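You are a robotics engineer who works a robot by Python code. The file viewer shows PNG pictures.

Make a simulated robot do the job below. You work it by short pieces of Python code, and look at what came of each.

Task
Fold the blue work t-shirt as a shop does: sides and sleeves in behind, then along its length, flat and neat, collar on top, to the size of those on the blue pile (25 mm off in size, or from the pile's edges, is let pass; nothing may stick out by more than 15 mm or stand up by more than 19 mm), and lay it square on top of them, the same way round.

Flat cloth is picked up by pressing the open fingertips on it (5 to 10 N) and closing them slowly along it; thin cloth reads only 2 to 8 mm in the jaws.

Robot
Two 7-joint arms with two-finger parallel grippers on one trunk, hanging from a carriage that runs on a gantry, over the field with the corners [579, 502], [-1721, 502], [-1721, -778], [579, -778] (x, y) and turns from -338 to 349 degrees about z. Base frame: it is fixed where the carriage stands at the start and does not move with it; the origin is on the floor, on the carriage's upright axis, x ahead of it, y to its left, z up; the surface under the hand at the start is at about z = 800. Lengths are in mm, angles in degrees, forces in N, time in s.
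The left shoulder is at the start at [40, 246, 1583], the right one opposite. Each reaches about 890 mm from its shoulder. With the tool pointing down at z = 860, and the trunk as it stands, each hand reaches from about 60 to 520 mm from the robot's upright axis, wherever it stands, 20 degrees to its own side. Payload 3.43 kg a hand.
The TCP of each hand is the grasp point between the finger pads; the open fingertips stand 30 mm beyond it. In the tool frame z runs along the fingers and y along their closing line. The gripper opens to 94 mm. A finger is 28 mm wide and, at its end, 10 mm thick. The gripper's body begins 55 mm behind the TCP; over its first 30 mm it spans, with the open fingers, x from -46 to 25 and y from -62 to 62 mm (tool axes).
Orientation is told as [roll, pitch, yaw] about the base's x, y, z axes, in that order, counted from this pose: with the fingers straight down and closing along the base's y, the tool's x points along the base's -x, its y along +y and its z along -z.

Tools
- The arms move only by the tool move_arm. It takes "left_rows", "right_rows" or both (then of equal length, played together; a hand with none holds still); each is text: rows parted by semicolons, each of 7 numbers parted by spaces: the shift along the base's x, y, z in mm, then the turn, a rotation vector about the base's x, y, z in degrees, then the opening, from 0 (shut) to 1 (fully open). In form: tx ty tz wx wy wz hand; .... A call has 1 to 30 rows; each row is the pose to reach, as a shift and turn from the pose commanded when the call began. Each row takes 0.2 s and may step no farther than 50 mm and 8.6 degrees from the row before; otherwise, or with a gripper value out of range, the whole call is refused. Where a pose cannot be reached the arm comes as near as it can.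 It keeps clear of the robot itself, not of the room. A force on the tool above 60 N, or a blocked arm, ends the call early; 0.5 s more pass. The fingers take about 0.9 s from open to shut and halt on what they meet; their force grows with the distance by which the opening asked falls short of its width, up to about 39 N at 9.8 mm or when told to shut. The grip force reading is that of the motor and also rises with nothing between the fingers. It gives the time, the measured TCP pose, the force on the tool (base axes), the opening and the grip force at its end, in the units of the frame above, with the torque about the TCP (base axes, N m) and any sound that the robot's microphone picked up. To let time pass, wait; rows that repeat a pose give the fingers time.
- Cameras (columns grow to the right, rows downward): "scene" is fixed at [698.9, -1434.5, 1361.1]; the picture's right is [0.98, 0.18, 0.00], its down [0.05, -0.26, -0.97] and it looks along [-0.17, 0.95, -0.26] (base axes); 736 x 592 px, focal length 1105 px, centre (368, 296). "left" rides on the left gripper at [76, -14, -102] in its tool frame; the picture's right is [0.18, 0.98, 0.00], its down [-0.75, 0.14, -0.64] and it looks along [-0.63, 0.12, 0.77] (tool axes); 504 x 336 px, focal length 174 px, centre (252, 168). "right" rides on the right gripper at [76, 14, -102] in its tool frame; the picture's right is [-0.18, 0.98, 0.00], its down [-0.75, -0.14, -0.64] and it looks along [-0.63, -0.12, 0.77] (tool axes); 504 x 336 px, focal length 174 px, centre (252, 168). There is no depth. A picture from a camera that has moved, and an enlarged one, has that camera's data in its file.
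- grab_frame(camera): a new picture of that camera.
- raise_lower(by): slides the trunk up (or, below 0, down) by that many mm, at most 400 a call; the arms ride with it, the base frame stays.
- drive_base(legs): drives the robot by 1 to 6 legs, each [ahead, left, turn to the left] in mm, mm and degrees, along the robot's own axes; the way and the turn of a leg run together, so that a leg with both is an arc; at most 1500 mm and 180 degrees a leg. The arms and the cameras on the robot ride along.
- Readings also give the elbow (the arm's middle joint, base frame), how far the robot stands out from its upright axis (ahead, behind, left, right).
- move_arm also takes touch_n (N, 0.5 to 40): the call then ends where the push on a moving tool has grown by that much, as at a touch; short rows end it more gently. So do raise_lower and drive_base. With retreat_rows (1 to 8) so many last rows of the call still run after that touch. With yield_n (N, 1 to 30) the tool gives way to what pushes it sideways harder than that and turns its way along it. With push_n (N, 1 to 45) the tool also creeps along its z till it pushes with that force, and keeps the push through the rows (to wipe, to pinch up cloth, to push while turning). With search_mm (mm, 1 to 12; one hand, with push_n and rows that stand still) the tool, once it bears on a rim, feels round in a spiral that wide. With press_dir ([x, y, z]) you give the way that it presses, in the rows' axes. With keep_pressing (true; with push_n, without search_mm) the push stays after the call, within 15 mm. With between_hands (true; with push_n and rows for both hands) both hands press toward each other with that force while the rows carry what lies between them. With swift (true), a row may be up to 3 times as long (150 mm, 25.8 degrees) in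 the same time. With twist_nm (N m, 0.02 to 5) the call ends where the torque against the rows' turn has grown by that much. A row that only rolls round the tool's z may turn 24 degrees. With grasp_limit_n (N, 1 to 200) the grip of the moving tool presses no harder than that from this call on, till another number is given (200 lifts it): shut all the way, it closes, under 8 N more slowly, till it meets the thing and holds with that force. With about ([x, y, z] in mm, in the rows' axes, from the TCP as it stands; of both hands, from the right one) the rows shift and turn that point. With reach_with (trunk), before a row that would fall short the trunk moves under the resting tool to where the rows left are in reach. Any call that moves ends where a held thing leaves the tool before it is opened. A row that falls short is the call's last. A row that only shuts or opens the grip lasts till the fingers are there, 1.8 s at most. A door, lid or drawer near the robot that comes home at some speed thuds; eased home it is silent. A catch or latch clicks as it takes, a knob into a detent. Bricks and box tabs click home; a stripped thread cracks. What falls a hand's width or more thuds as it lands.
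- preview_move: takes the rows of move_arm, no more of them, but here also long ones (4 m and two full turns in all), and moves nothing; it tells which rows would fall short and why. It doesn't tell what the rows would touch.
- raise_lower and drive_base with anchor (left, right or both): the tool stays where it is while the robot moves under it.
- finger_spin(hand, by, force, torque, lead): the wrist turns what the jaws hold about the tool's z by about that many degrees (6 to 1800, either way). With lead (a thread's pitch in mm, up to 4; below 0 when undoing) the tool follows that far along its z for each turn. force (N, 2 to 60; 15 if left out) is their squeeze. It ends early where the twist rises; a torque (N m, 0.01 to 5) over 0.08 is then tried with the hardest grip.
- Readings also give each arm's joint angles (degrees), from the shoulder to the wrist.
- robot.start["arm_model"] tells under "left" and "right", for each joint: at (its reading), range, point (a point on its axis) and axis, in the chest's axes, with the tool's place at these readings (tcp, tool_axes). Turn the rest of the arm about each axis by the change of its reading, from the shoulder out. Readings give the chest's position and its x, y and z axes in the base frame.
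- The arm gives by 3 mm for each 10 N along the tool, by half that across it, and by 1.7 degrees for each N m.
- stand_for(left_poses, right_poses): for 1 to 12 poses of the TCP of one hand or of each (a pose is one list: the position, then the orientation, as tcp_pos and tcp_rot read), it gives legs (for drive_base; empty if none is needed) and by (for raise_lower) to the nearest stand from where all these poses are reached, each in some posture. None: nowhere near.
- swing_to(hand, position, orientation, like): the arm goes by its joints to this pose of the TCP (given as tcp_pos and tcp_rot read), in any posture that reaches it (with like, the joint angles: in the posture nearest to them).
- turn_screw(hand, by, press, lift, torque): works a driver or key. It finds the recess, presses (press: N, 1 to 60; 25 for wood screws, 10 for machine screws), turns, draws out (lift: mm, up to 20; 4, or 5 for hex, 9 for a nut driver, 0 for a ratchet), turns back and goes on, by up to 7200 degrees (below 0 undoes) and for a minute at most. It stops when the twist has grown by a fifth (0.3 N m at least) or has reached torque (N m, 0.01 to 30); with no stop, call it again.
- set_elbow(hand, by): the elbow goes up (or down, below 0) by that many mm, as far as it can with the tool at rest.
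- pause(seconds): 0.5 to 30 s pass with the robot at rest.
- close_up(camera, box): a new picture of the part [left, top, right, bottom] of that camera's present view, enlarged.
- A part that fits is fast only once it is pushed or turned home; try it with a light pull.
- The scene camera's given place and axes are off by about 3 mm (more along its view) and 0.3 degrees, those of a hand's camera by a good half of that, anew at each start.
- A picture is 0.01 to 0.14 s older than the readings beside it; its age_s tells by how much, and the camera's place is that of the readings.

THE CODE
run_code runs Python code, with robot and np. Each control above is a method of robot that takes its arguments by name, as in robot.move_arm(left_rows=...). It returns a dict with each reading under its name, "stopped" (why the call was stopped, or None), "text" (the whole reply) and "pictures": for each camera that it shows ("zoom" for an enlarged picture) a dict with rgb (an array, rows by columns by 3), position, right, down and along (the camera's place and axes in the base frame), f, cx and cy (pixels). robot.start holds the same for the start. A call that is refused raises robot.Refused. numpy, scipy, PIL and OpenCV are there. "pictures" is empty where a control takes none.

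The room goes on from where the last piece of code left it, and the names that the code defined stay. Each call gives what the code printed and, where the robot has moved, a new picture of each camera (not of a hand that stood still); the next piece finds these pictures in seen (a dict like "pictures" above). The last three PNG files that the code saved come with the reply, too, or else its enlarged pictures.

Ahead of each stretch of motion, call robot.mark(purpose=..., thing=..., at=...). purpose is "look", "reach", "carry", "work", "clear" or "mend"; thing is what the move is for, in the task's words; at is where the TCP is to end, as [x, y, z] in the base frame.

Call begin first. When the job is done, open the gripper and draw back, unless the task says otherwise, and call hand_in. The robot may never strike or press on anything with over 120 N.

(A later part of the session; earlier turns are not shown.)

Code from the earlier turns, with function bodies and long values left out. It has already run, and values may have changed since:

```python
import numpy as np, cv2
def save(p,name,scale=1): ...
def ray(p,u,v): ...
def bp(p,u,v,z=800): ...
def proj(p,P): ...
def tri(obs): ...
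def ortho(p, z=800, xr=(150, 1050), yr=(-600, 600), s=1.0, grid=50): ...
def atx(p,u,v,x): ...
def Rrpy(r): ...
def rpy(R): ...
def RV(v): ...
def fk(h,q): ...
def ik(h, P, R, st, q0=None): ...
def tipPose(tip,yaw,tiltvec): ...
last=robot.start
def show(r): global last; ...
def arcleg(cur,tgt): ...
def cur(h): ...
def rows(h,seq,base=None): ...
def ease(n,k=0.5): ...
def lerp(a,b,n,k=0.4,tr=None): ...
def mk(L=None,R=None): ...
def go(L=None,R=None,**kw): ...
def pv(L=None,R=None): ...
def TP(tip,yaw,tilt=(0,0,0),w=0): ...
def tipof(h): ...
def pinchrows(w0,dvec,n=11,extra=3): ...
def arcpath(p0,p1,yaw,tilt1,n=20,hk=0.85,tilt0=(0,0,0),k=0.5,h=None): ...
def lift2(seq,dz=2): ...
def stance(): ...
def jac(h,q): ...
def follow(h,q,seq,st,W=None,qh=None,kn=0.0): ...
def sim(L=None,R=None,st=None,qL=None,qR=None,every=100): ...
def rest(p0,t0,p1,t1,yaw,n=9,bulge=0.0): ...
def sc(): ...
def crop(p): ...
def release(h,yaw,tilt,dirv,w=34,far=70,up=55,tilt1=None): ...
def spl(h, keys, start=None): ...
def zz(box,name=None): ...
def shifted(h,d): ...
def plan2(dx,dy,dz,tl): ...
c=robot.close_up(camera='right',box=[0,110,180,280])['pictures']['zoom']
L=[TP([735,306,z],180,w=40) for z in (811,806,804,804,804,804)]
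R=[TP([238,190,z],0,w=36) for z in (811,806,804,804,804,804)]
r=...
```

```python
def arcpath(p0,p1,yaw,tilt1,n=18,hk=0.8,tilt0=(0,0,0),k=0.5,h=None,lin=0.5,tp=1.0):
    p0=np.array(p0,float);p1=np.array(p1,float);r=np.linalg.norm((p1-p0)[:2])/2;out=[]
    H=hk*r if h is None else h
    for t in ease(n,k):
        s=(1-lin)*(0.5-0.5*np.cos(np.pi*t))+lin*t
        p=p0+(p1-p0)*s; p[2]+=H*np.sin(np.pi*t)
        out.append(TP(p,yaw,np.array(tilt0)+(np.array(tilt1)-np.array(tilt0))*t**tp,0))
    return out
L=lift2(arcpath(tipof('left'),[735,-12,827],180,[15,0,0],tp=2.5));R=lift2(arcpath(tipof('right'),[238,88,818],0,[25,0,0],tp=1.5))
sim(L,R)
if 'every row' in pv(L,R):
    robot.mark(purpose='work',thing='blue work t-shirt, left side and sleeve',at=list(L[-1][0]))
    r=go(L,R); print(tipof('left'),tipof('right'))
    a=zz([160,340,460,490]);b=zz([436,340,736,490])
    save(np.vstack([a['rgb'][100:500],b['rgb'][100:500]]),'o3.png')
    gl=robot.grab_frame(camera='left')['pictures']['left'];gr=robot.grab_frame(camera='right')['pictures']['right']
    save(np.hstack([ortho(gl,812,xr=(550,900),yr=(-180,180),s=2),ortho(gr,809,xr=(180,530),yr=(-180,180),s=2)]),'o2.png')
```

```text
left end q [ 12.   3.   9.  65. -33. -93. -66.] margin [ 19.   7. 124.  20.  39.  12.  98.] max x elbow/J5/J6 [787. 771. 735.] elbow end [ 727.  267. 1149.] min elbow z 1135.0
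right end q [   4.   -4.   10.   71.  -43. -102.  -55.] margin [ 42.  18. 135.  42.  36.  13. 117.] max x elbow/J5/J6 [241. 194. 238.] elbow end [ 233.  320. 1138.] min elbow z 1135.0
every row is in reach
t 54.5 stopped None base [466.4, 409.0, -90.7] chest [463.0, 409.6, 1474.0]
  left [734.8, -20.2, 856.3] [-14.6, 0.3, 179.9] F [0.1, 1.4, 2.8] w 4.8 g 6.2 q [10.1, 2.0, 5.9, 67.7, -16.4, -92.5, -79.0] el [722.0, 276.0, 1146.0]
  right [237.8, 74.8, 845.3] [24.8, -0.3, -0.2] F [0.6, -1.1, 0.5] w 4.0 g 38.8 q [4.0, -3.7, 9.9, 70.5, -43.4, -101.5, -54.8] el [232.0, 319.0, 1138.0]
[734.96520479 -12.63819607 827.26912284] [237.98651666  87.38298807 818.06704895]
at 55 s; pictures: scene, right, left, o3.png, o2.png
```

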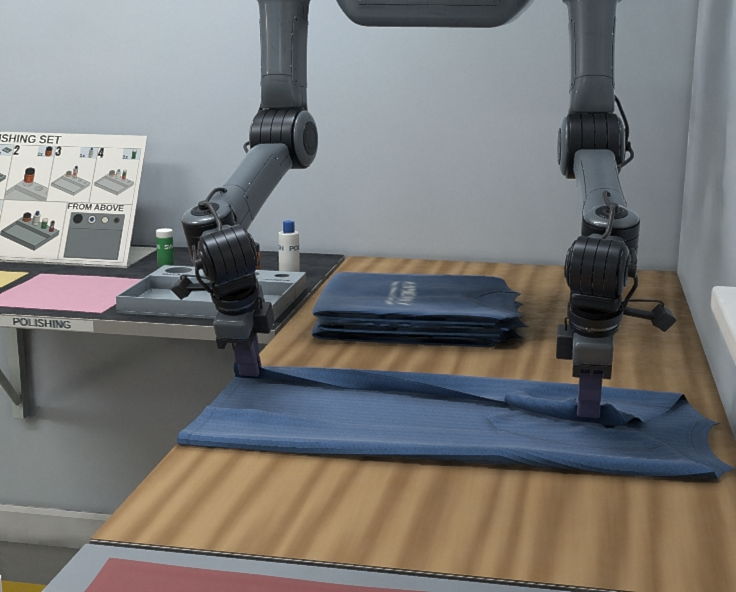

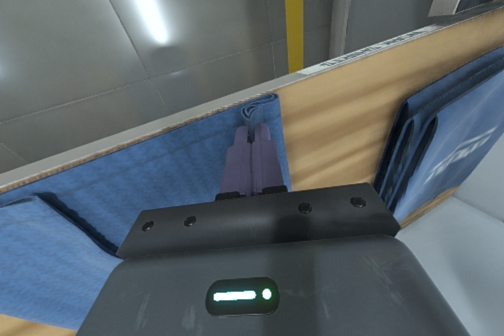

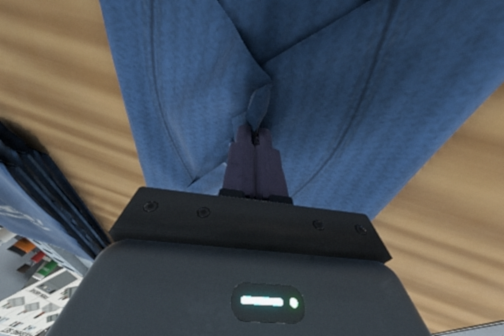

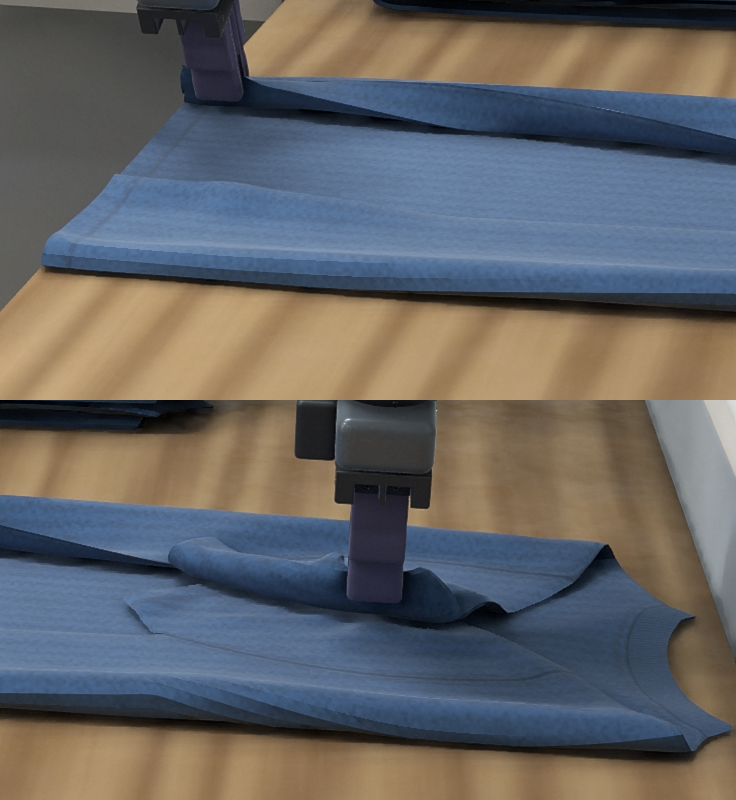

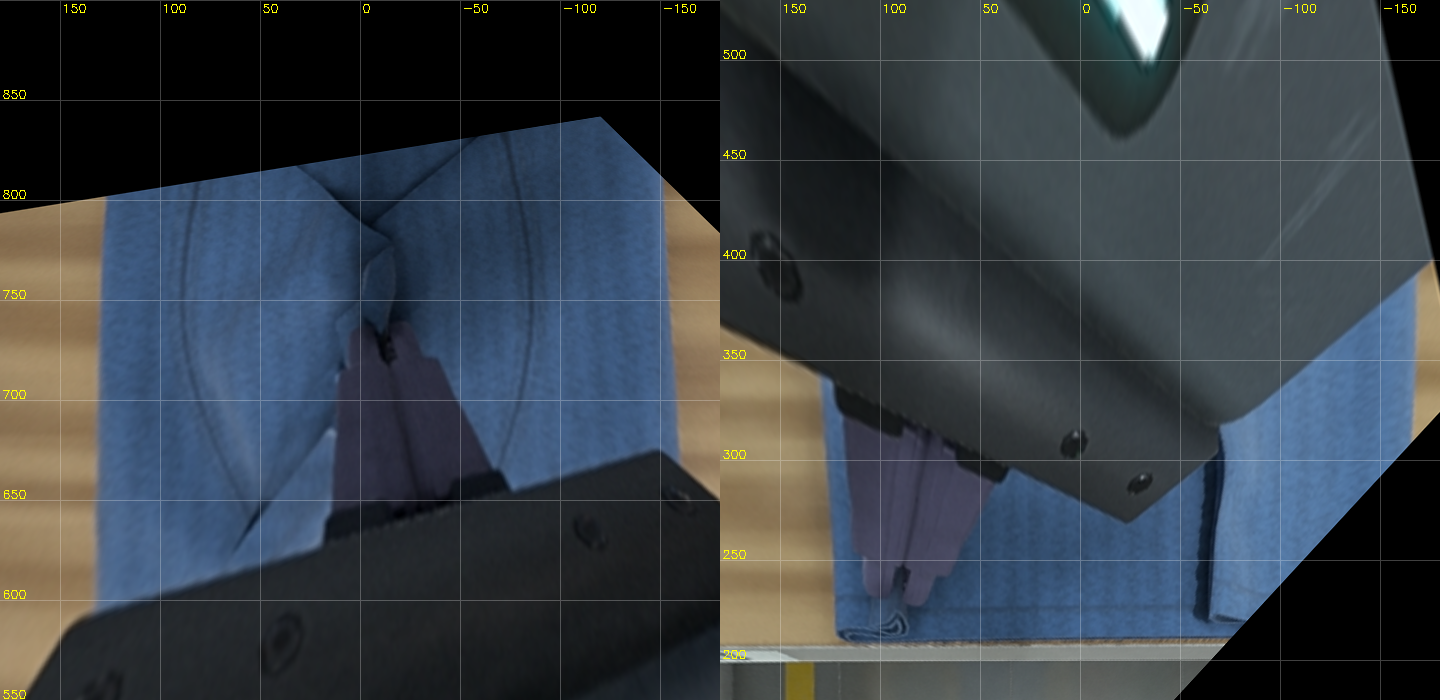

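```python
L=spl('left',[(2,[735,-11,829],180,[12,0,0],22),(5,[724,2,838],180,[2,0,0],58),(8,[706,18,838],180,[-8,0,0],80)])
R=spl('right',[(2,[238,87,821],0,[20,0,0],18),(5,[243,90,830],0,[6,0,0],42),(8,[255,92,831],0,[-8,0,0],56)])
sim(L,R)
if 'every row' in pv(L,R):
    robot.mark(purpose='work',thing='blue work t-shirt, left side and sleeve',at=list(L[-1][0]))
    r=go(L,R)
    a=zz([190,340,490,440]);b=zz([460,350,736,460])
    save(np.vstack([a['rgb'][150:450],b['rgb'][150:450]]),'o3.png')
    gl=robot.grab_frame(camera='left')['pictures']['left'];gr=robot.grab_frame(camera='right')['pictures']['right']
    save(np.hstack([ortho(gl,818,xr=(550,900),yr=(-180,180),s=2),ortho(gr,815,xr=(180,530),yr=(-180,180),s=2)]),'o2.png')
```

```text
left end q [-11.   4.  -1.  93. -13. -74. -74.] margin [ 55.  24. 141.  51.  67.  23.  93.] max x elbow/J5/J6 [734. 750. 735.] elbow end [ 734.  399. 1136.] min elbow z 1134.0
right end q [-15.  20. -18. 100. -28. -69. -40.] margin [ 51.  20. 129.  44.  39.  15. 118.] max x elbow/J5/J6 [231. 199. 255.] elbow end [ 113.  431. 1155.] min elbow z 1134.0
every row is in reach
t 56.9 stopped None base [466.3, 409.0, -90.7] chest [462.9, 409.5, 1474.0]
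  left [705.4, 21.7, 867.8] [7.9, -0.3, -180.0] F [2.1, 0.6, 1.6] w 80.2 g 0.0 q [-10.9, 4.2, -0.5, 93.2, -14.2, -73.9, -73.5] el [733.0, 399.0, 1136.0]
  right [254.4, 96.1, 860.4] [-7.8, 0.1, -0.1] F [-0.1, -0.4, 0.8] w 56.0 g 0.0 q [-15.0, 19.5, -18.3, 99.5, -28.5, -69.0, -39.2] el [113.0, 430.0, 1155.0]
at 57 s; pictures: scene, right, left, o3.png, o2.png
```

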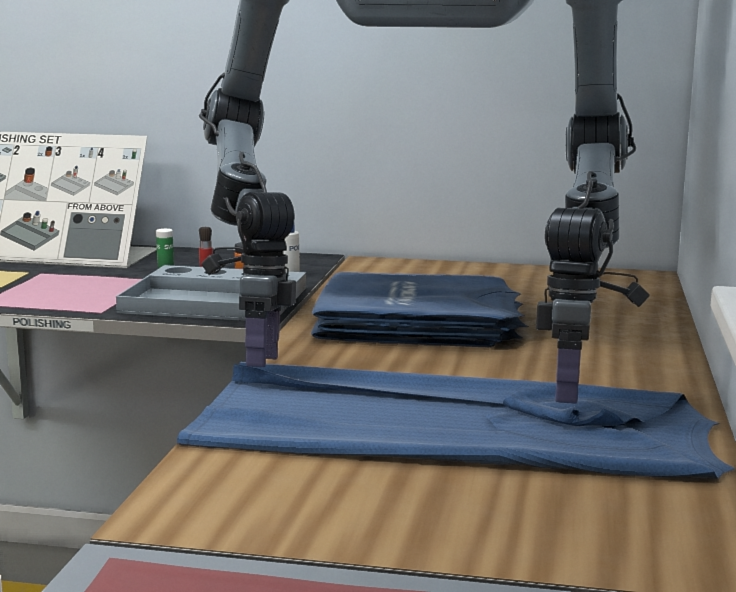

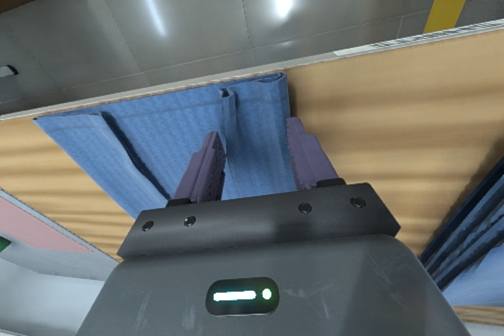

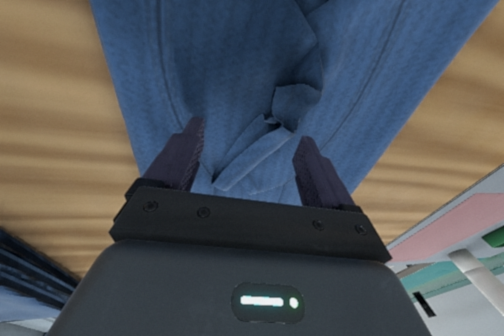

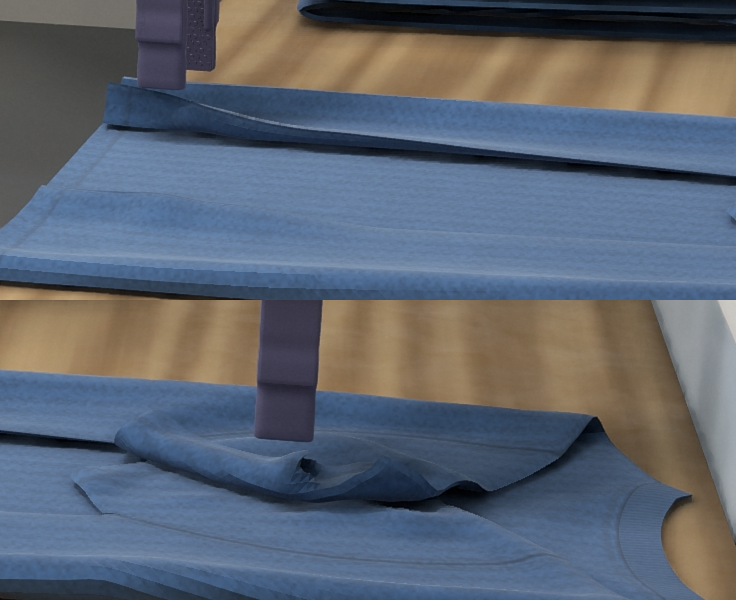

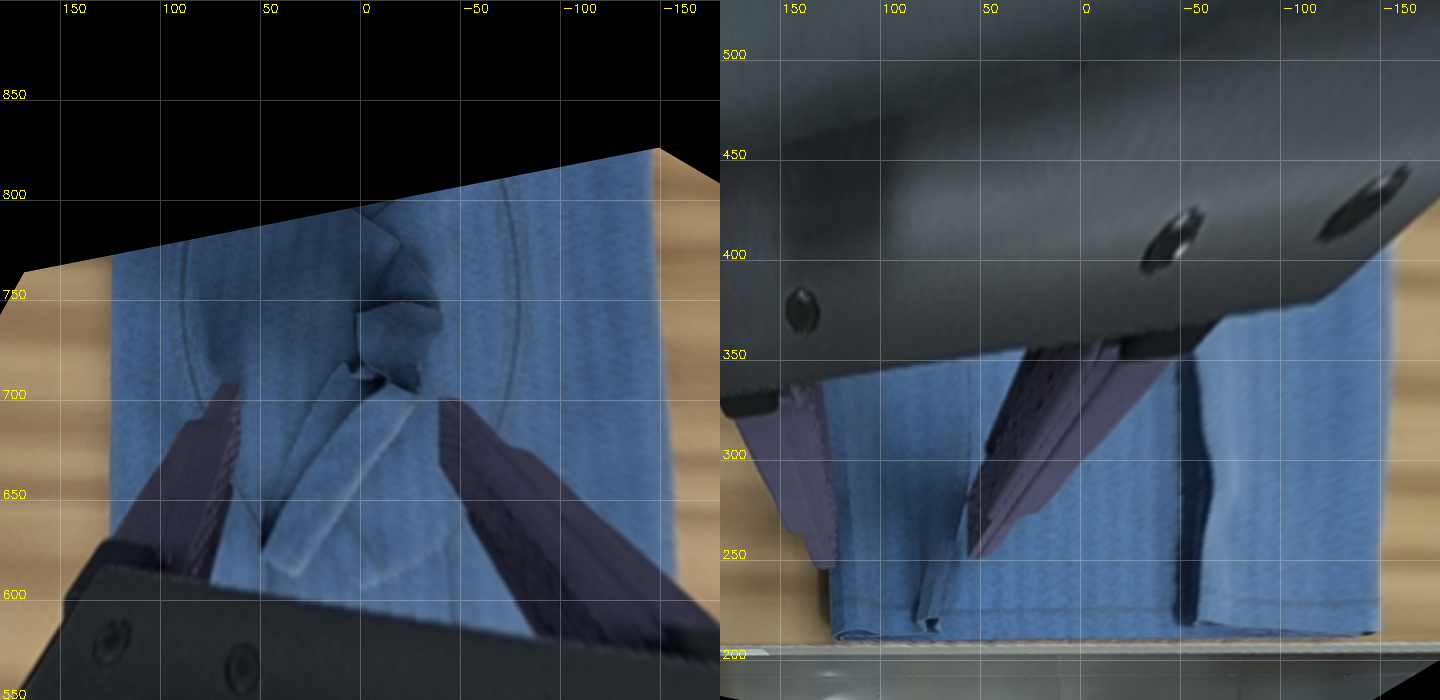

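```python
L=spl('left',[(3,[713,6,823],180,[-10,0,0],78),(5,[712,-14,821],180,[-10,0,0],76),(15,[703,-118,821],180,[-10,0,0],72),(19,[695,-135,875],180,[-6,0,0],60)])
R=spl('right',[(3,[250,74,819],0,[-8,0,0],56),(5,[248,62,816],0,[-8,0,0],54),(15,[240,2,815],0,[-8,0,0],44),(19,[240,-10,875],0,[-4,0,0],44)])
sim(L,R)
if 'every row' in pv(L,R):
    robot.mark(purpose='work',thing='blue work t-shirt, left side and sleeve',at=list(L[-1][0]))
    r=go(L,R)
    a=zz([160,340,460,490]);b=zz([436,340,736,490])
    save(np.vstack([a['rgb'][100:500],b['rgb'][100:500]]),'o3.png')
    gl=robot.grab_frame(camera='left')['pictures']['left'];gr=robot.grab_frame(camera='right')['pictures']['right']
    save(np.hstack([ortho(gl,812,xr=(500,900),yr=(-180,180),s=2),ortho(gr,809,xr=(180,580),yr=(-180,180),s=2)]),'o2.png')
```

```text
left end q [ 16.   2.  -2.  69. -13. -79. -75.] margin [ 55.  25. 143.  52.  70.  36.  97.] max x elbow/J5/J6 [741. 733. 713.] elbow end [ 720.  242. 1157.] min elbow z 1135.0
right end q [  0.   5.  -1.  89. -46. -83. -44.] margin [ 52.  28. 128.  46.  38.  32. 128.] max x elbow/J5/J6 [186. 197. 253.] elbow end [ 186.  342. 1137.] min elbow z 1137.0
every row is in reach
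t 61.2 stopped None base [466.4, 409.0, -90.7] chest [462.9, 409.6, 1473.6]
  left [695.4, -132.1, 904.6] [6.1, -0.2, -179.9] F [0.0, -0.8, -0.2] w 60.2 g 0.0 q [16.0, 2.4, -1.3, 69.1, -13.7, -78.6, -74.7] el [720.0, 242.0, 1157.0]
  right [240.6, -7.9, 905.2] [-4.0, 0.0, 0.2] F [-0.7, 1.2, 1.6] w 43.2 g 0.0 q [0.2, 5.3, -1.2, 89.0, -46.9, -82.8, -42.7] el [185.0, 341.0, 1136.0]
at 61 s; pictures: scene, right, left, o3.png, o2.png
```

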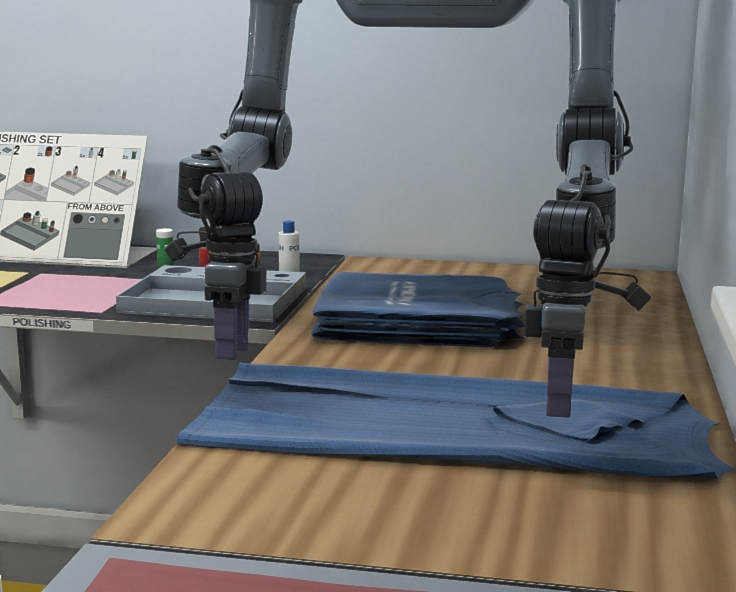

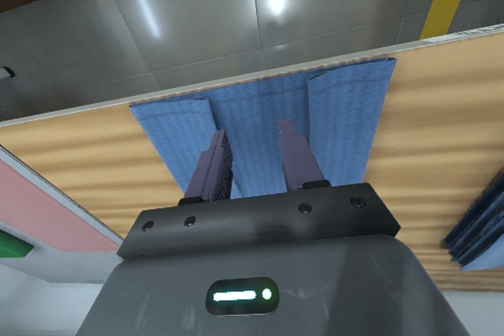

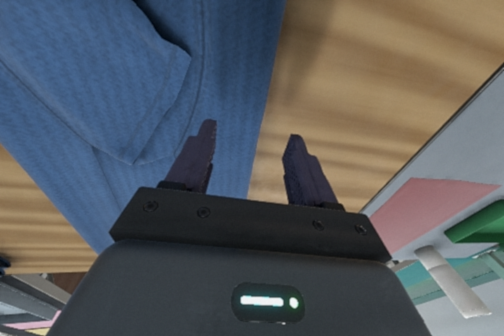

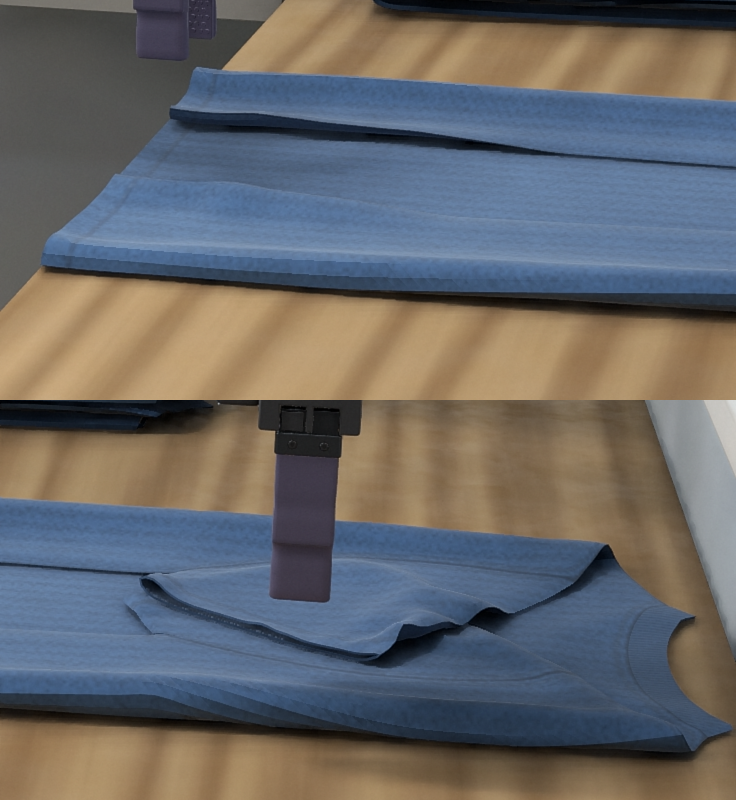

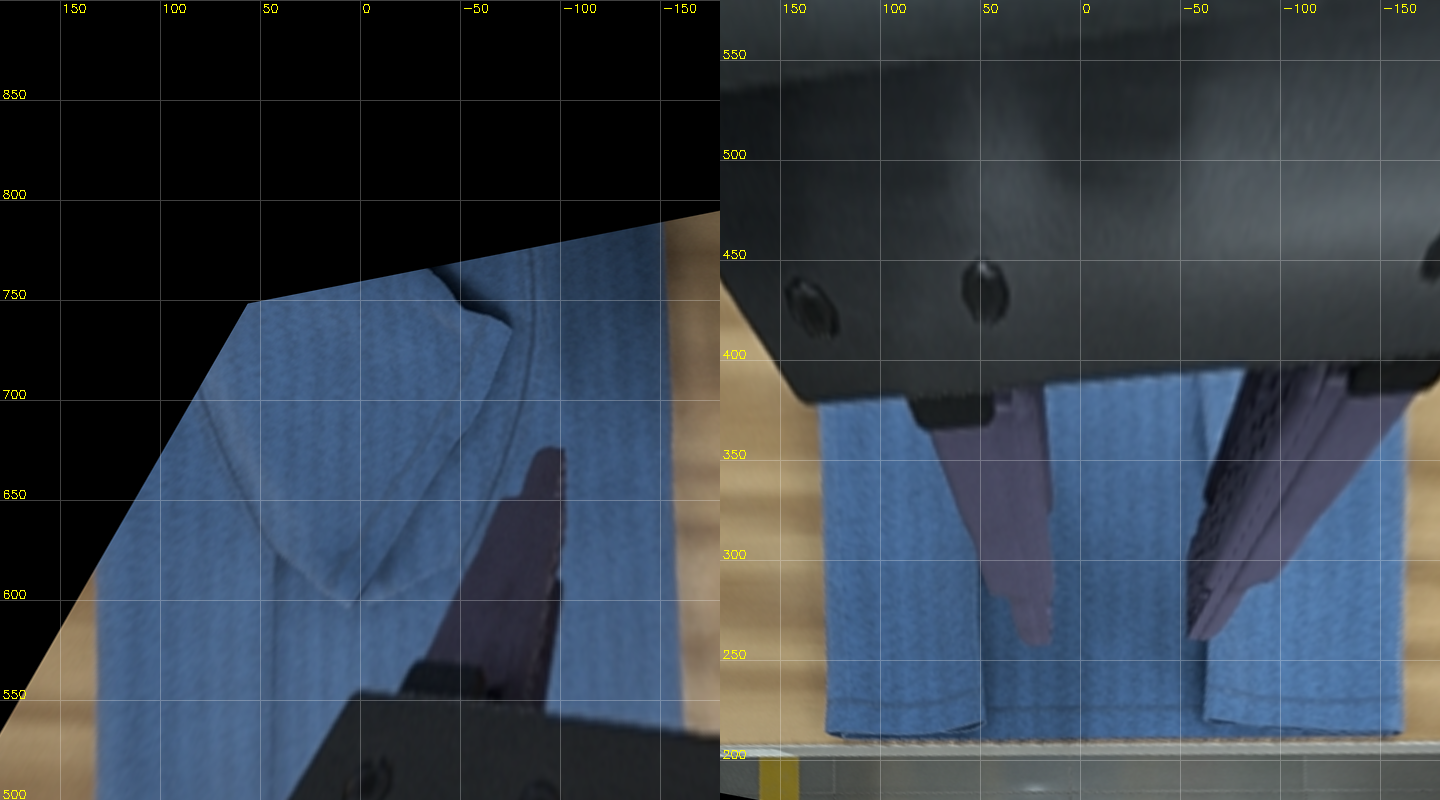

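```python
def arcposes(c,leg,n=20):
    out=[]
    for t in np.linspace(0,1,n+1):
        th=np.radians(leg[2])*t
        if abs(th)<1e-6: d=np.array(leg[:2])*t
        else: d=np.array([[np.sin(th),-(1-np.cos(th))],[1-np.cos(th),np.sin(th)]])/th@np.array(leg[:2])*t
        d=(RV([0,0,c[2]])@np.r_[d,0])[:2];out.append([c[0]+d[0],c[1]+d[1],c[2]+leg[2]*t])
    return np.array(out)
def bodypts(qL,qR):
    out={}
    for h,q in (('left',qL),('right',qR)):
        p,r,pts=fk(h,np.array(q,float));out[h+'_elbow']=pts[3];out[h+'_wrist']=pts[5];out[h+'_tip']=p+30*r[:,2];out[h+'_cam']=p+r@np.array([95,0,-102])
    return out
def drivecheck(c,legs,qL,qR,zc):
    B=bodypts(qL,qR);allp=[]
    for leg in legs:
        ps=arcposes(c,leg);allp+=list(ps);c=ps[-1]
    allp=np.array(allp);print('base x',allp[:,0].min().round(),allp[:,0].max().round(),'y',allp[:,1].min().round(),allp[:,1].max().round())
    for k,v in B.items():
        W=np.array([RV([0,0,p[2]])@v+[p[0],p[1],zc] for p in allp]);print('  ',k,'max x',W[W[:,0].argmax()].round(),'max y',W[:,1].max().round(),'end',W[-1].round())
def carried(h,st2):
    s=stance();P,R,w=cur(h);Rz=RV([0,0,st2[2]-s[2]])
    return (Rz@(P-[s[0],s[1],s[3]])+[st2[0],st2[1],st2[3]],Rz@R,w)
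b0=last['robot x, y, heading'];leg=arcleg(b0,[185,-18,0]);print(leg)
drivecheck(b0,[leg],last['left_joint angles'],last['right_joint angles'],1474)
st3=[185,-18,0,1474]
def hemplan(h,y,yaw,start):
    A=spl(h,[(6,[330,y,880],yaw,[0,0,0],48),(10,[252,y,820],yaw,[0,0,0],48),(12,[270,y,804],yaw,[0,0,0],0),(15,[225,y,840],yaw,[0,8,0],0),(18,[150,y,860],yaw,[0,15,0],0),(22,[290,y,990],yaw,[0,0,0],0),(25,[450,y,1050],yaw,[0,-15,0],0),(28,[620,y,950],yaw,[0,-10,0],0),(31,[730,y,840],yaw,[0,-5,0],0),(34,[800,y,830],yaw,[0,-15,0],0)],start=start)
    return A
A=hemplan('left',102,-90,carried('left',st3));B=hemplan('right',-137,90,carried('right',st3))
for h,S in (('left',A),('right',B)):
    o=follow(h,last[h+'_joint angles'],S,st3)
    for i in (9,11,14,17,21,24,27,30,33): print(h,S[i][0].round(),o[i][0].round(),o[i][1][3].round())
```

```text
[117.94806462668122, -556.5993236414064, 90.7]
base x 177.0 466.0 y -18.0 409.0
   left_elbow max x [ 724.  242. 1157.] max y 321.0 end [ 348.  242. 1157.]
   left_wrist max x [ 772.   55. 1094.] max y 222.0 end [ 703.  222. 1094.]
   left_tip max x [789.  58. 876.] max y 222.0 end [727. 222. 876.]
   left_cam max x [ 850.   67. 1006.] max y 317.0 end [ 711.  317. 1006.]
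   right_elbow max x [ 257. -295. 1137.] max y 340.0 end [ 257. -295. 1137.]
   right_wrist max x [ 592. -234. 1095.] max y 4.0 end [ 592. -234. 1095.]
   right_tip max x [ 608. -234.  876.] max y -11.0 end [ 608. -234.  876.]
   right_cam max x [ 600. -329. 1007.] max y -2.0 end [ 600. -329. 1007.]
left [252. 102. 850.] [-21.  36. -64. 110.  14. -69. -34.] [ 133.  404. 1198.]
left [270. 102. 834.] [-22.  33. -59. 106.   8. -67. -33.] [ 129.  391. 1191.]
left [229. 102. 870.] [-32.  31. -48. 114.  -2. -75. -33.] [  82.  383. 1207.]
left [158. 102. 889.] [-40.  32. -48. 117.  -2. -77. -32.] [  50.  388. 1230.]
left [ 290.  102. 1020.] [-21.  42. -59. 140.   7. -94. -29.] [ 143.  433. 1215.]
left [ 442.  102. 1079.] [  -9.   33.  -48.  140.    9. -100.  -43.] [ 197.  394. 1178.]
left [615. 102. 980.] [ -0.   5. -26. 102.  13. -91. -77.] [ 252.  245. 1135.]
left [727. 102. 870.] [ 22.  -6. -14.  54.   7. -72. -82.] [ 377.  183. 1173.]
left [792. 102. 859.] [ 32.  -8. -13.  35.   6. -53. -80.] [ 429.  176. 1207.]
right [ 252. -137.  850.] [ -6.  40. -78. 110.  -5. -69.  -4.] [ 204. -460. 1197.]
right [ 270. -137.  834.] [ -6.  38. -74. 106. -10. -67.  -4.] [ 202. -451. 1190.]
right [ 229. -137.  870.] [-21.  36. -55. 113. -30. -74.   1.] [ 138. -441. 1197.]
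right [ 158. -137.  889.] [-30.  35. -52. 116. -34. -76.   3.] [  95. -440. 1213.]
right [ 290. -137. 1020.] [-38.  27. -34. 140. -30. -95. -18.] [  56. -403. 1213.]
right [ 442. -137. 1079.] [ -23.   16.  -26.  140.  -27. -100.  -33.] [ 121. -343. 1160.]
right [ 615. -137.  980.] [ -0.   3. -17. 102. -23. -91. -50.] [ 252. -272. 1135.]
right [ 727. -137.  870.] [ 24.  -0. -20.  53. -19. -70. -53.] [ 392. -252. 1178.]
right [ 792. -137.  859.] [ 35.  -2. -26.  34. -11. -52. -56.] [ 440. -238. 1212.]
at 61 s; pictures: none, as the robot has not moved
```

```python
robot.mark(purpose='reach',thing='blue work t-shirt, both hem corners',at=[252,102,835])
show(robot.drive_base(legs=[arcleg(last['robot x, y, heading'],[182,-18,0])]))
def G(c): return robot.grab_frame(camera=c)['pictures'][c]
stripL,stripR,stripS=G('left'),G('right'),zz([150,330,736,500])
L=spl('left',[(8,[400,110,880],-90,[0,0,0],50),(12,[266,102,845],-90,[0,0,0],48),(14,[252,102,826],-90,[0,0,0],48)])
R=spl('right',[(8,[365,-150,880],90,[0,0,0],48),(12,[263,-137,845],90,[0,0,0],48),(14,[252,-137,826],90,[0,0,0],48)])
sim(L,R)
if 'every row' in pv(L,R):
    r=go(L,R)
    gl,gr=G('left'),G('right')
    save(np.hstack([ortho(gl,809,xr=(180,400),yr=(-50,180),s=2.5),ortho(gr,809,xr=(180,400),yr=(-220,10),s=2.5)]),'o2.png')
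    save(ortho(stripL,810,xr=(300,950),yr=(-250,650),s=1.2),'o1.png')
```

```text
t 65.4 stopped None base [172.4, -15.9, -0.8] chest [169.1, -16.3, 1473.6]
  left [710.3, 216.5, 904.4] [6.1, -0.2, -89.9] F [0.4, -0.8, 1.1] w 60.2 g 0.1 q [15.9, 2.4, -1.2, 69.1, -13.8, -78.6, -74.7] el [336.0, 241.0, 1157.0]
  right [586.3, -238.5, 904.8] [-4.0, 0.0, 90.2] F [-0.5, -0.3, -0.8] w 43.2 g 0.1 q [0.2, 5.3, -1.3, 88.9, -46.8, -82.8, -42.7] el [238.0, -293.9, 1136.0]
left end q [-23.  34. -60. 111.  13. -70. -36.] margin [38. 24. 87. 27. 71. 28. 99.] max x elbow/J5/J6 [295. 576. 651.] elbow end [ 115.  400. 1196.] min elbow z 1134.0
right end q [ -9.  40. -71. 111. -10. -70.  -7.] margin [ 41.  27.  76.  27.  37.  29. 131.] max x elbow/J5/J6 [212. 494. 546.] elbow end [ 168. -455. 1196.] min elbow z 1134.0
every row is in reach
t 68.6 stopped None base [172.4, -15.9, -0.8] chest [169.1, -16.0, 1473.8]
  left [251.6, 102.3, 856.2] [0.1, -0.1, -90.0] F [1.1, -0.5, 2.3] w 49.2 g 0.0 q [-22.9, 34.6, -60.0, 111.0, 12.9, -69.8, -35.7] el [115.0, 401.0, 1197.0]
  right [252.7, -137.2, 855.9] [-0.1, 0.2, 89.9] F [0.0, 1.0, 1.7] w 46.0 g 0.1 q [-8.7, 39.6, -71.2, 110.8, -9.9, -70.5, -5.9] el [170.0, -455.0, 1195.0]
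at 69 s; pictures: scene, right, left, o2.png, o1.png
```

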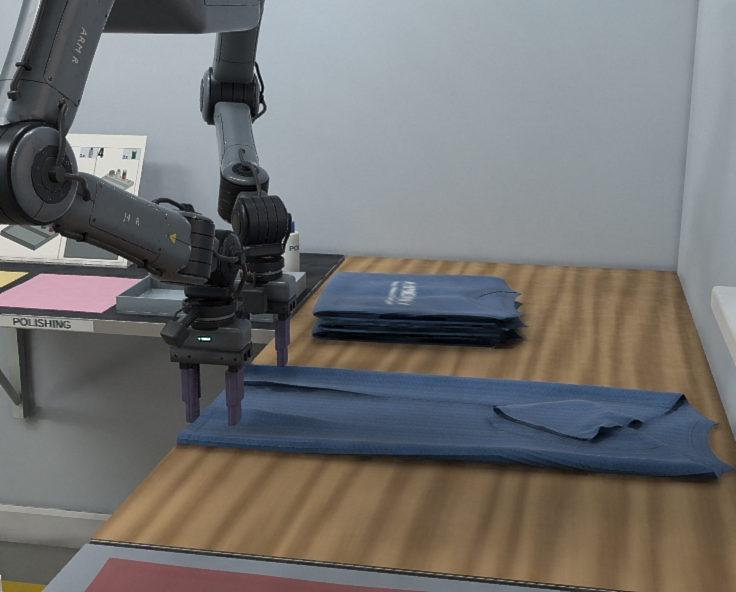

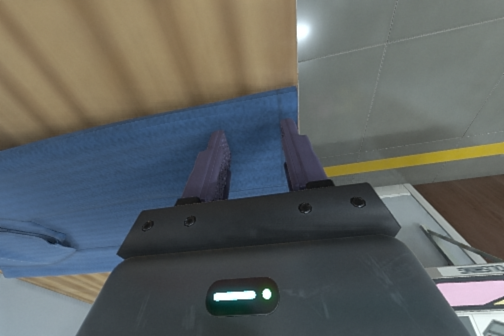

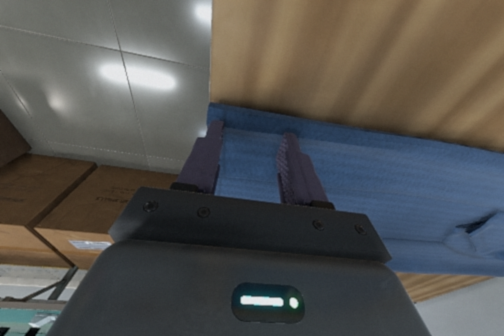

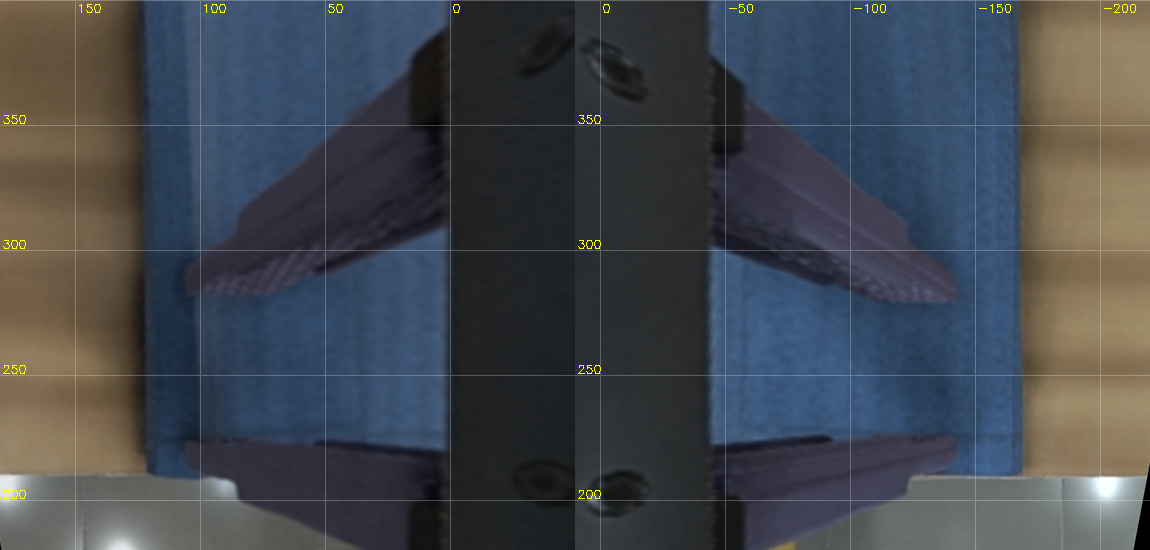

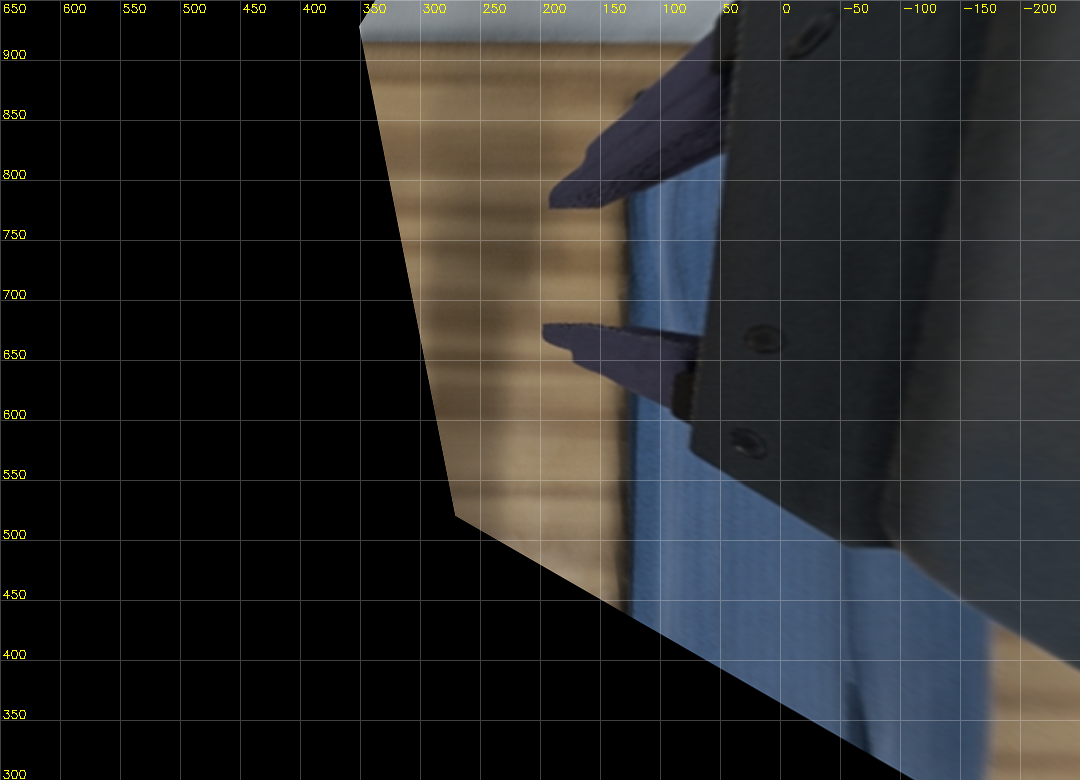

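```python
robot.mark(purpose='reach',thing='blue work t-shirt, both hem corners',at=[268,99,835])
L=[TP([249,99,z],-90,w=46) for z in (818,811,806,804,804,804,804)];R=[TP([249,-143,z],90,w=46) for z in (818,811,807,806,806,806,806)]
r=go(L,R,push_n=7)
if min(r['left_ft_force'][2],r['right_ft_force'][2])>5.5 and max(r['left_tcp_pos'][2],r['right_tcp_pos'][2])<837:
    r=show(robot.move_arm(left_rows=pinchrows(46,[1,0,0],n=10,extra=1),right_rows=pinchrows(46,[1,0,0],n=10,extra=1),push_n=7,grasp_limit_n=15))
a=robot.close_up(camera='left',box=[170,70,350,190]);b=robot.close_up(camera='right',box=[170,70,350,190]);c=zz([160,340,340,460])
```

```text
t 70.3 stopped None base [172.4, -15.9, -0.8] chest [169.1, -16.1, 1473.9]
  left [249.3, 99.0, 838.3] [0.1, -0.1, -90.0] F [0.4, 0.4, 3.6] w 46.2 g 0.1 q [-22.4, 33.0, -60.3, 107.1, 12.5, -67.6, -35.4] el [116.0, 393.0, 1192.0]
  right [248.1, -142.8, 835.3] [0.1, -0.4, 90.0] F [0.1, -0.3, 5.9] w 46.0 g 0.5 q [-7.9, 39.5, -72.9, 107.1, -8.2, -66.5, -6.4] el [173.0, -455.0, 1195.0]
at 70 s; pictures: scene, right, left, 101_zoom.png, 102_zoom.png, 103_zoom.png
```

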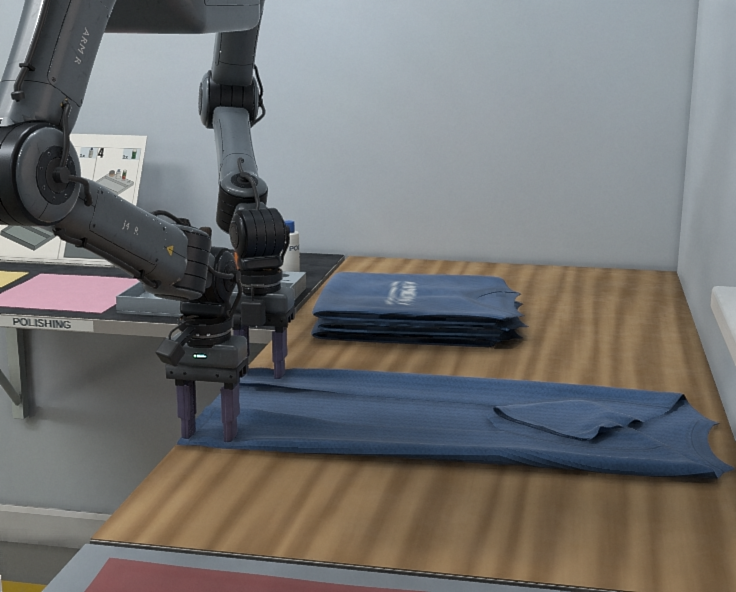

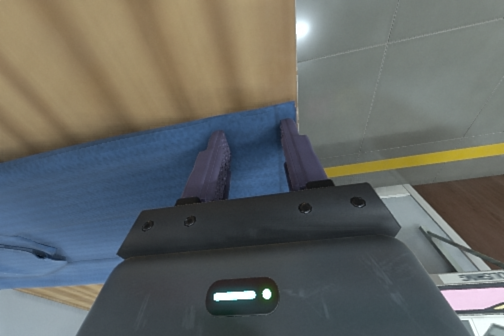

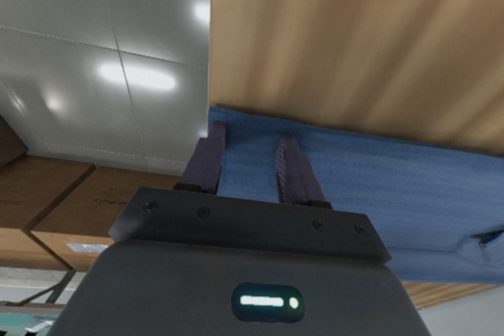

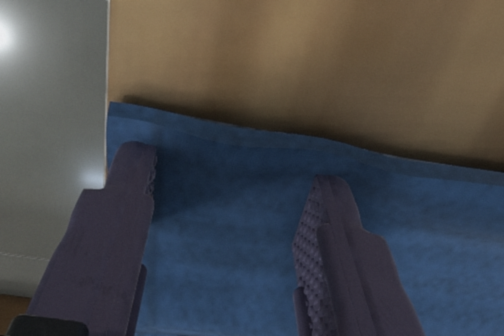

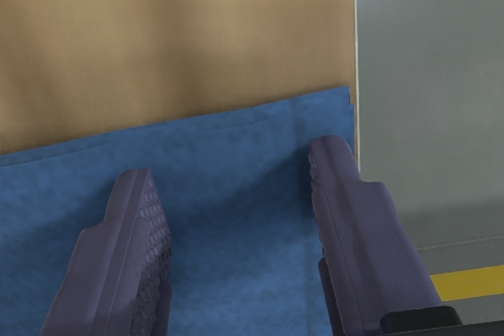

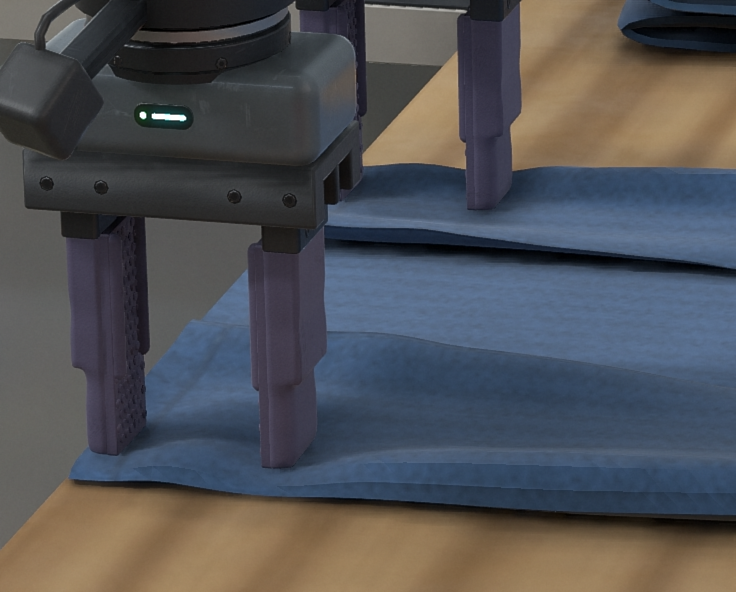

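```python
r=show(robot.move_arm(left_rows='; '.join(['0 0 -3.5 0 0 0 %.4f'%(46/94)]*3),right_rows='; '.join(['0 0 0 0 0 0 %.4f'%(46/94)]*3),push_n=7.5))
if min(r['left_ft_force'][2],r['right_ft_force'][2])>5.3 and max(r['left_tcp_pos'][2],r['right_tcp_pos'][2])<837:
    r=show(robot.move_arm(left_rows=pinchrows(46,[1,0,0],n=10,extra=1),right_rows=pinchrows(46,[1,0,0],n=10,extra=1),push_n=7.5,grasp_limit_n=15))
a=robot.close_up(camera='left',box=[170,70,350,190]);b=robot.close_up(camera='right',box=[170,70,350,190]);c=zz([160,340,340,460])
```

```text
t 71.0 stopped None base [172.4, -15.9, -0.8] chest [169.1, -16.1, 1473.9]
  left [249.2, 98.9, 836.0] [0.1, 0.0, -90.0] F [-0.6, 0.4, 7.1] w 46.2 g 0.1 q [-22.4, 32.7, -60.2, 106.6, 12.3, -67.4, -35.4] el [116.0, 391.0, 1191.0]
  right [248.1, -142.7, 835.2] [0.1, -0.3, 90.0] F [0.6, 0.3, 7.0] w 46.0 g 0.1 q [-7.9, 39.4, -72.9, 107.1, -8.3, -66.6, -6.3] el [173.0, -454.0, 1195.0]
t 74.0 stopped None base [172.4, -15.9, -0.8] chest [168.9, -16.0, 1473.8]
  left [269.0, 98.9, 834.7] [-0.4, 0.2, -89.9] F [-3.5, 2.2, 6.9] w 4.8 g 16.2 q [-22.9, 30.6, -55.0, 105.9, 7.2, -68.7, -35.3] el [113.0, 381.0, 1186.0]
  right [268.1, -142.3, 834.5] [0.3, -0.4, 90.1] F [-2.1, -0.3, 9.2] w 5.2 g 14.1 q [-9.0, 38.0, -67.1, 106.3, -14.6, -66.7, -5.5] el [170.0, -448.0, 1191.0]
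at 74 s; pictures: scene, right, left, 107_zoom.png, 108_zoom.png, 109_zoom.png
```

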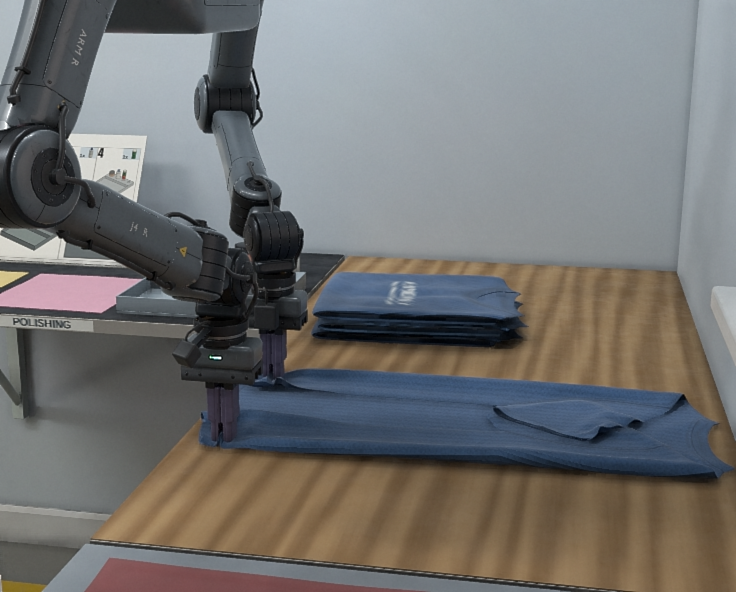

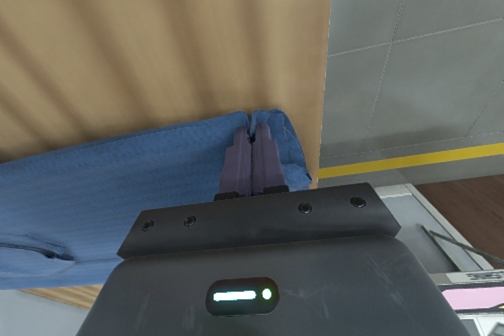

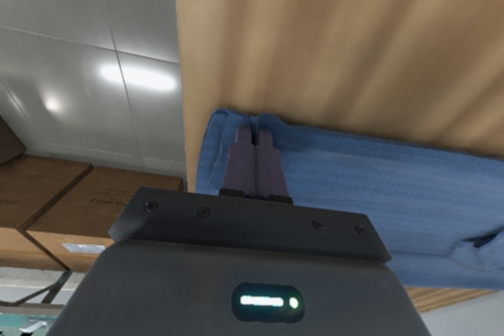

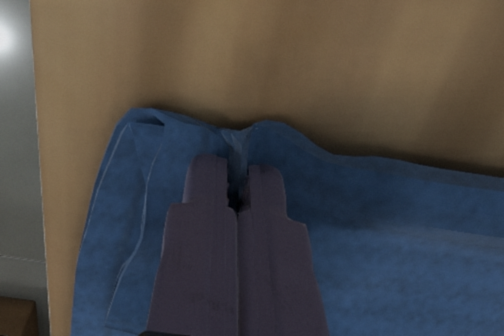

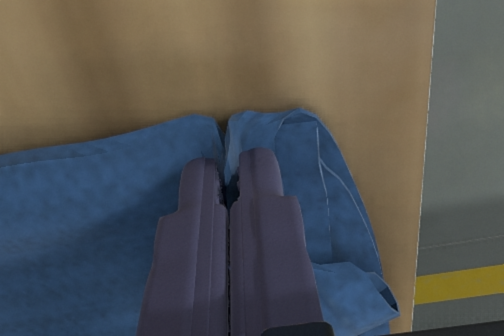

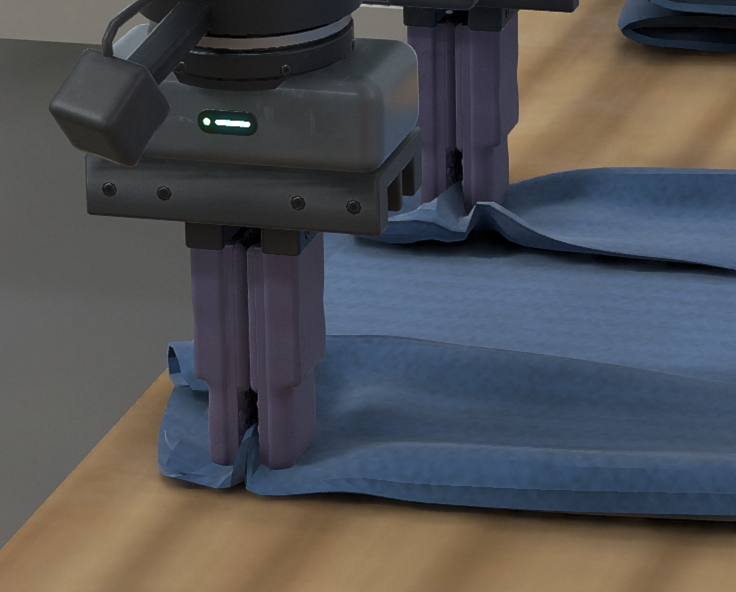

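```python
def hp(h,y,yaw):
    return lift2(spl(h,[(2,[258,y,822],yaw,[0,2,0],0),(5,[205,y,850],yaw,[0,8,0],0),(8,[155,y,872],yaw,[0,12,0],0),(10,[185,y,915],yaw,[0,8,0],0),(14,[300,y,1012],yaw,[0,-3,0],0),(18,[430,y,1060],yaw,[0,-12,0],0),(22,[555,y,1008],yaw,[0,-8,0],0),(26,[640,y,915],yaw,[0,0,0],0),(28,[655,y,893],yaw,[0,2,0],0)]))
L=[(P,R_,0) for P,R_,w in hp('left',99,-90)];R=[(P,R_,0) for P,R_,w in hp('right',-142.5,90)]
sim(L,R)
if 'every row' in pv(L,R):
    robot.mark(purpose='work',thing='blue work t-shirt, hem over to the collar',at=list(L[-1][0]))
    r=go(L,R);print(tipof('left'),tipof('right'))
    z=zz([300,280,736,520]);save(z,'o1.png')
```

```text
left end q [ 13.  -5. -17.  75.  18. -91. -89.] margin [31. 18. 78. -0. 62.  8. 83.] max x elbow/J5/J6 [317. 584. 663.] elbow end [ 317.  192. 1152.] min elbow z 1137.0
right end q [ 14.  -4. -12.  74. -18. -91. -60.] margin [ 27.  19.  83.  -0.  50.   9. 112.] max x elbow/J5/J6 [318. 595. 663.] elbow end [ 318. -237. 1154.] min elbow z 1134.0
every row is in reach
t 80.0 stopped None base [172.4, -15.9, -0.8] chest [169.1, -16.0, 1473.9]
  left [656.7, 98.8, 923.0] [-2.0, -0.1, -90.0] F [0.3, 0.0, 1.5] w 4.2 g 14.6 q [13.2, -4.8, -17.3, 74.6, 18.6, -90.6, -89.8] el [318.0, 191.0, 1153.0]
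  right [656.3, -142.6, 922.3] [1.9, 0.5, 90.0] F [-0.8, -0.4, 1.3] w 4.8 g 13.9 q [14.8, -3.1, -11.6, 73.1, -23.3, -90.1, -55.5] el [322.0, -240.0, 1155.0]
[655.6530151   98.74767205 893.01832085] [ 655.30534465 -142.86165213  892.3176352 ]
at 80 s; pictures: scene, right, left, o1.png
```

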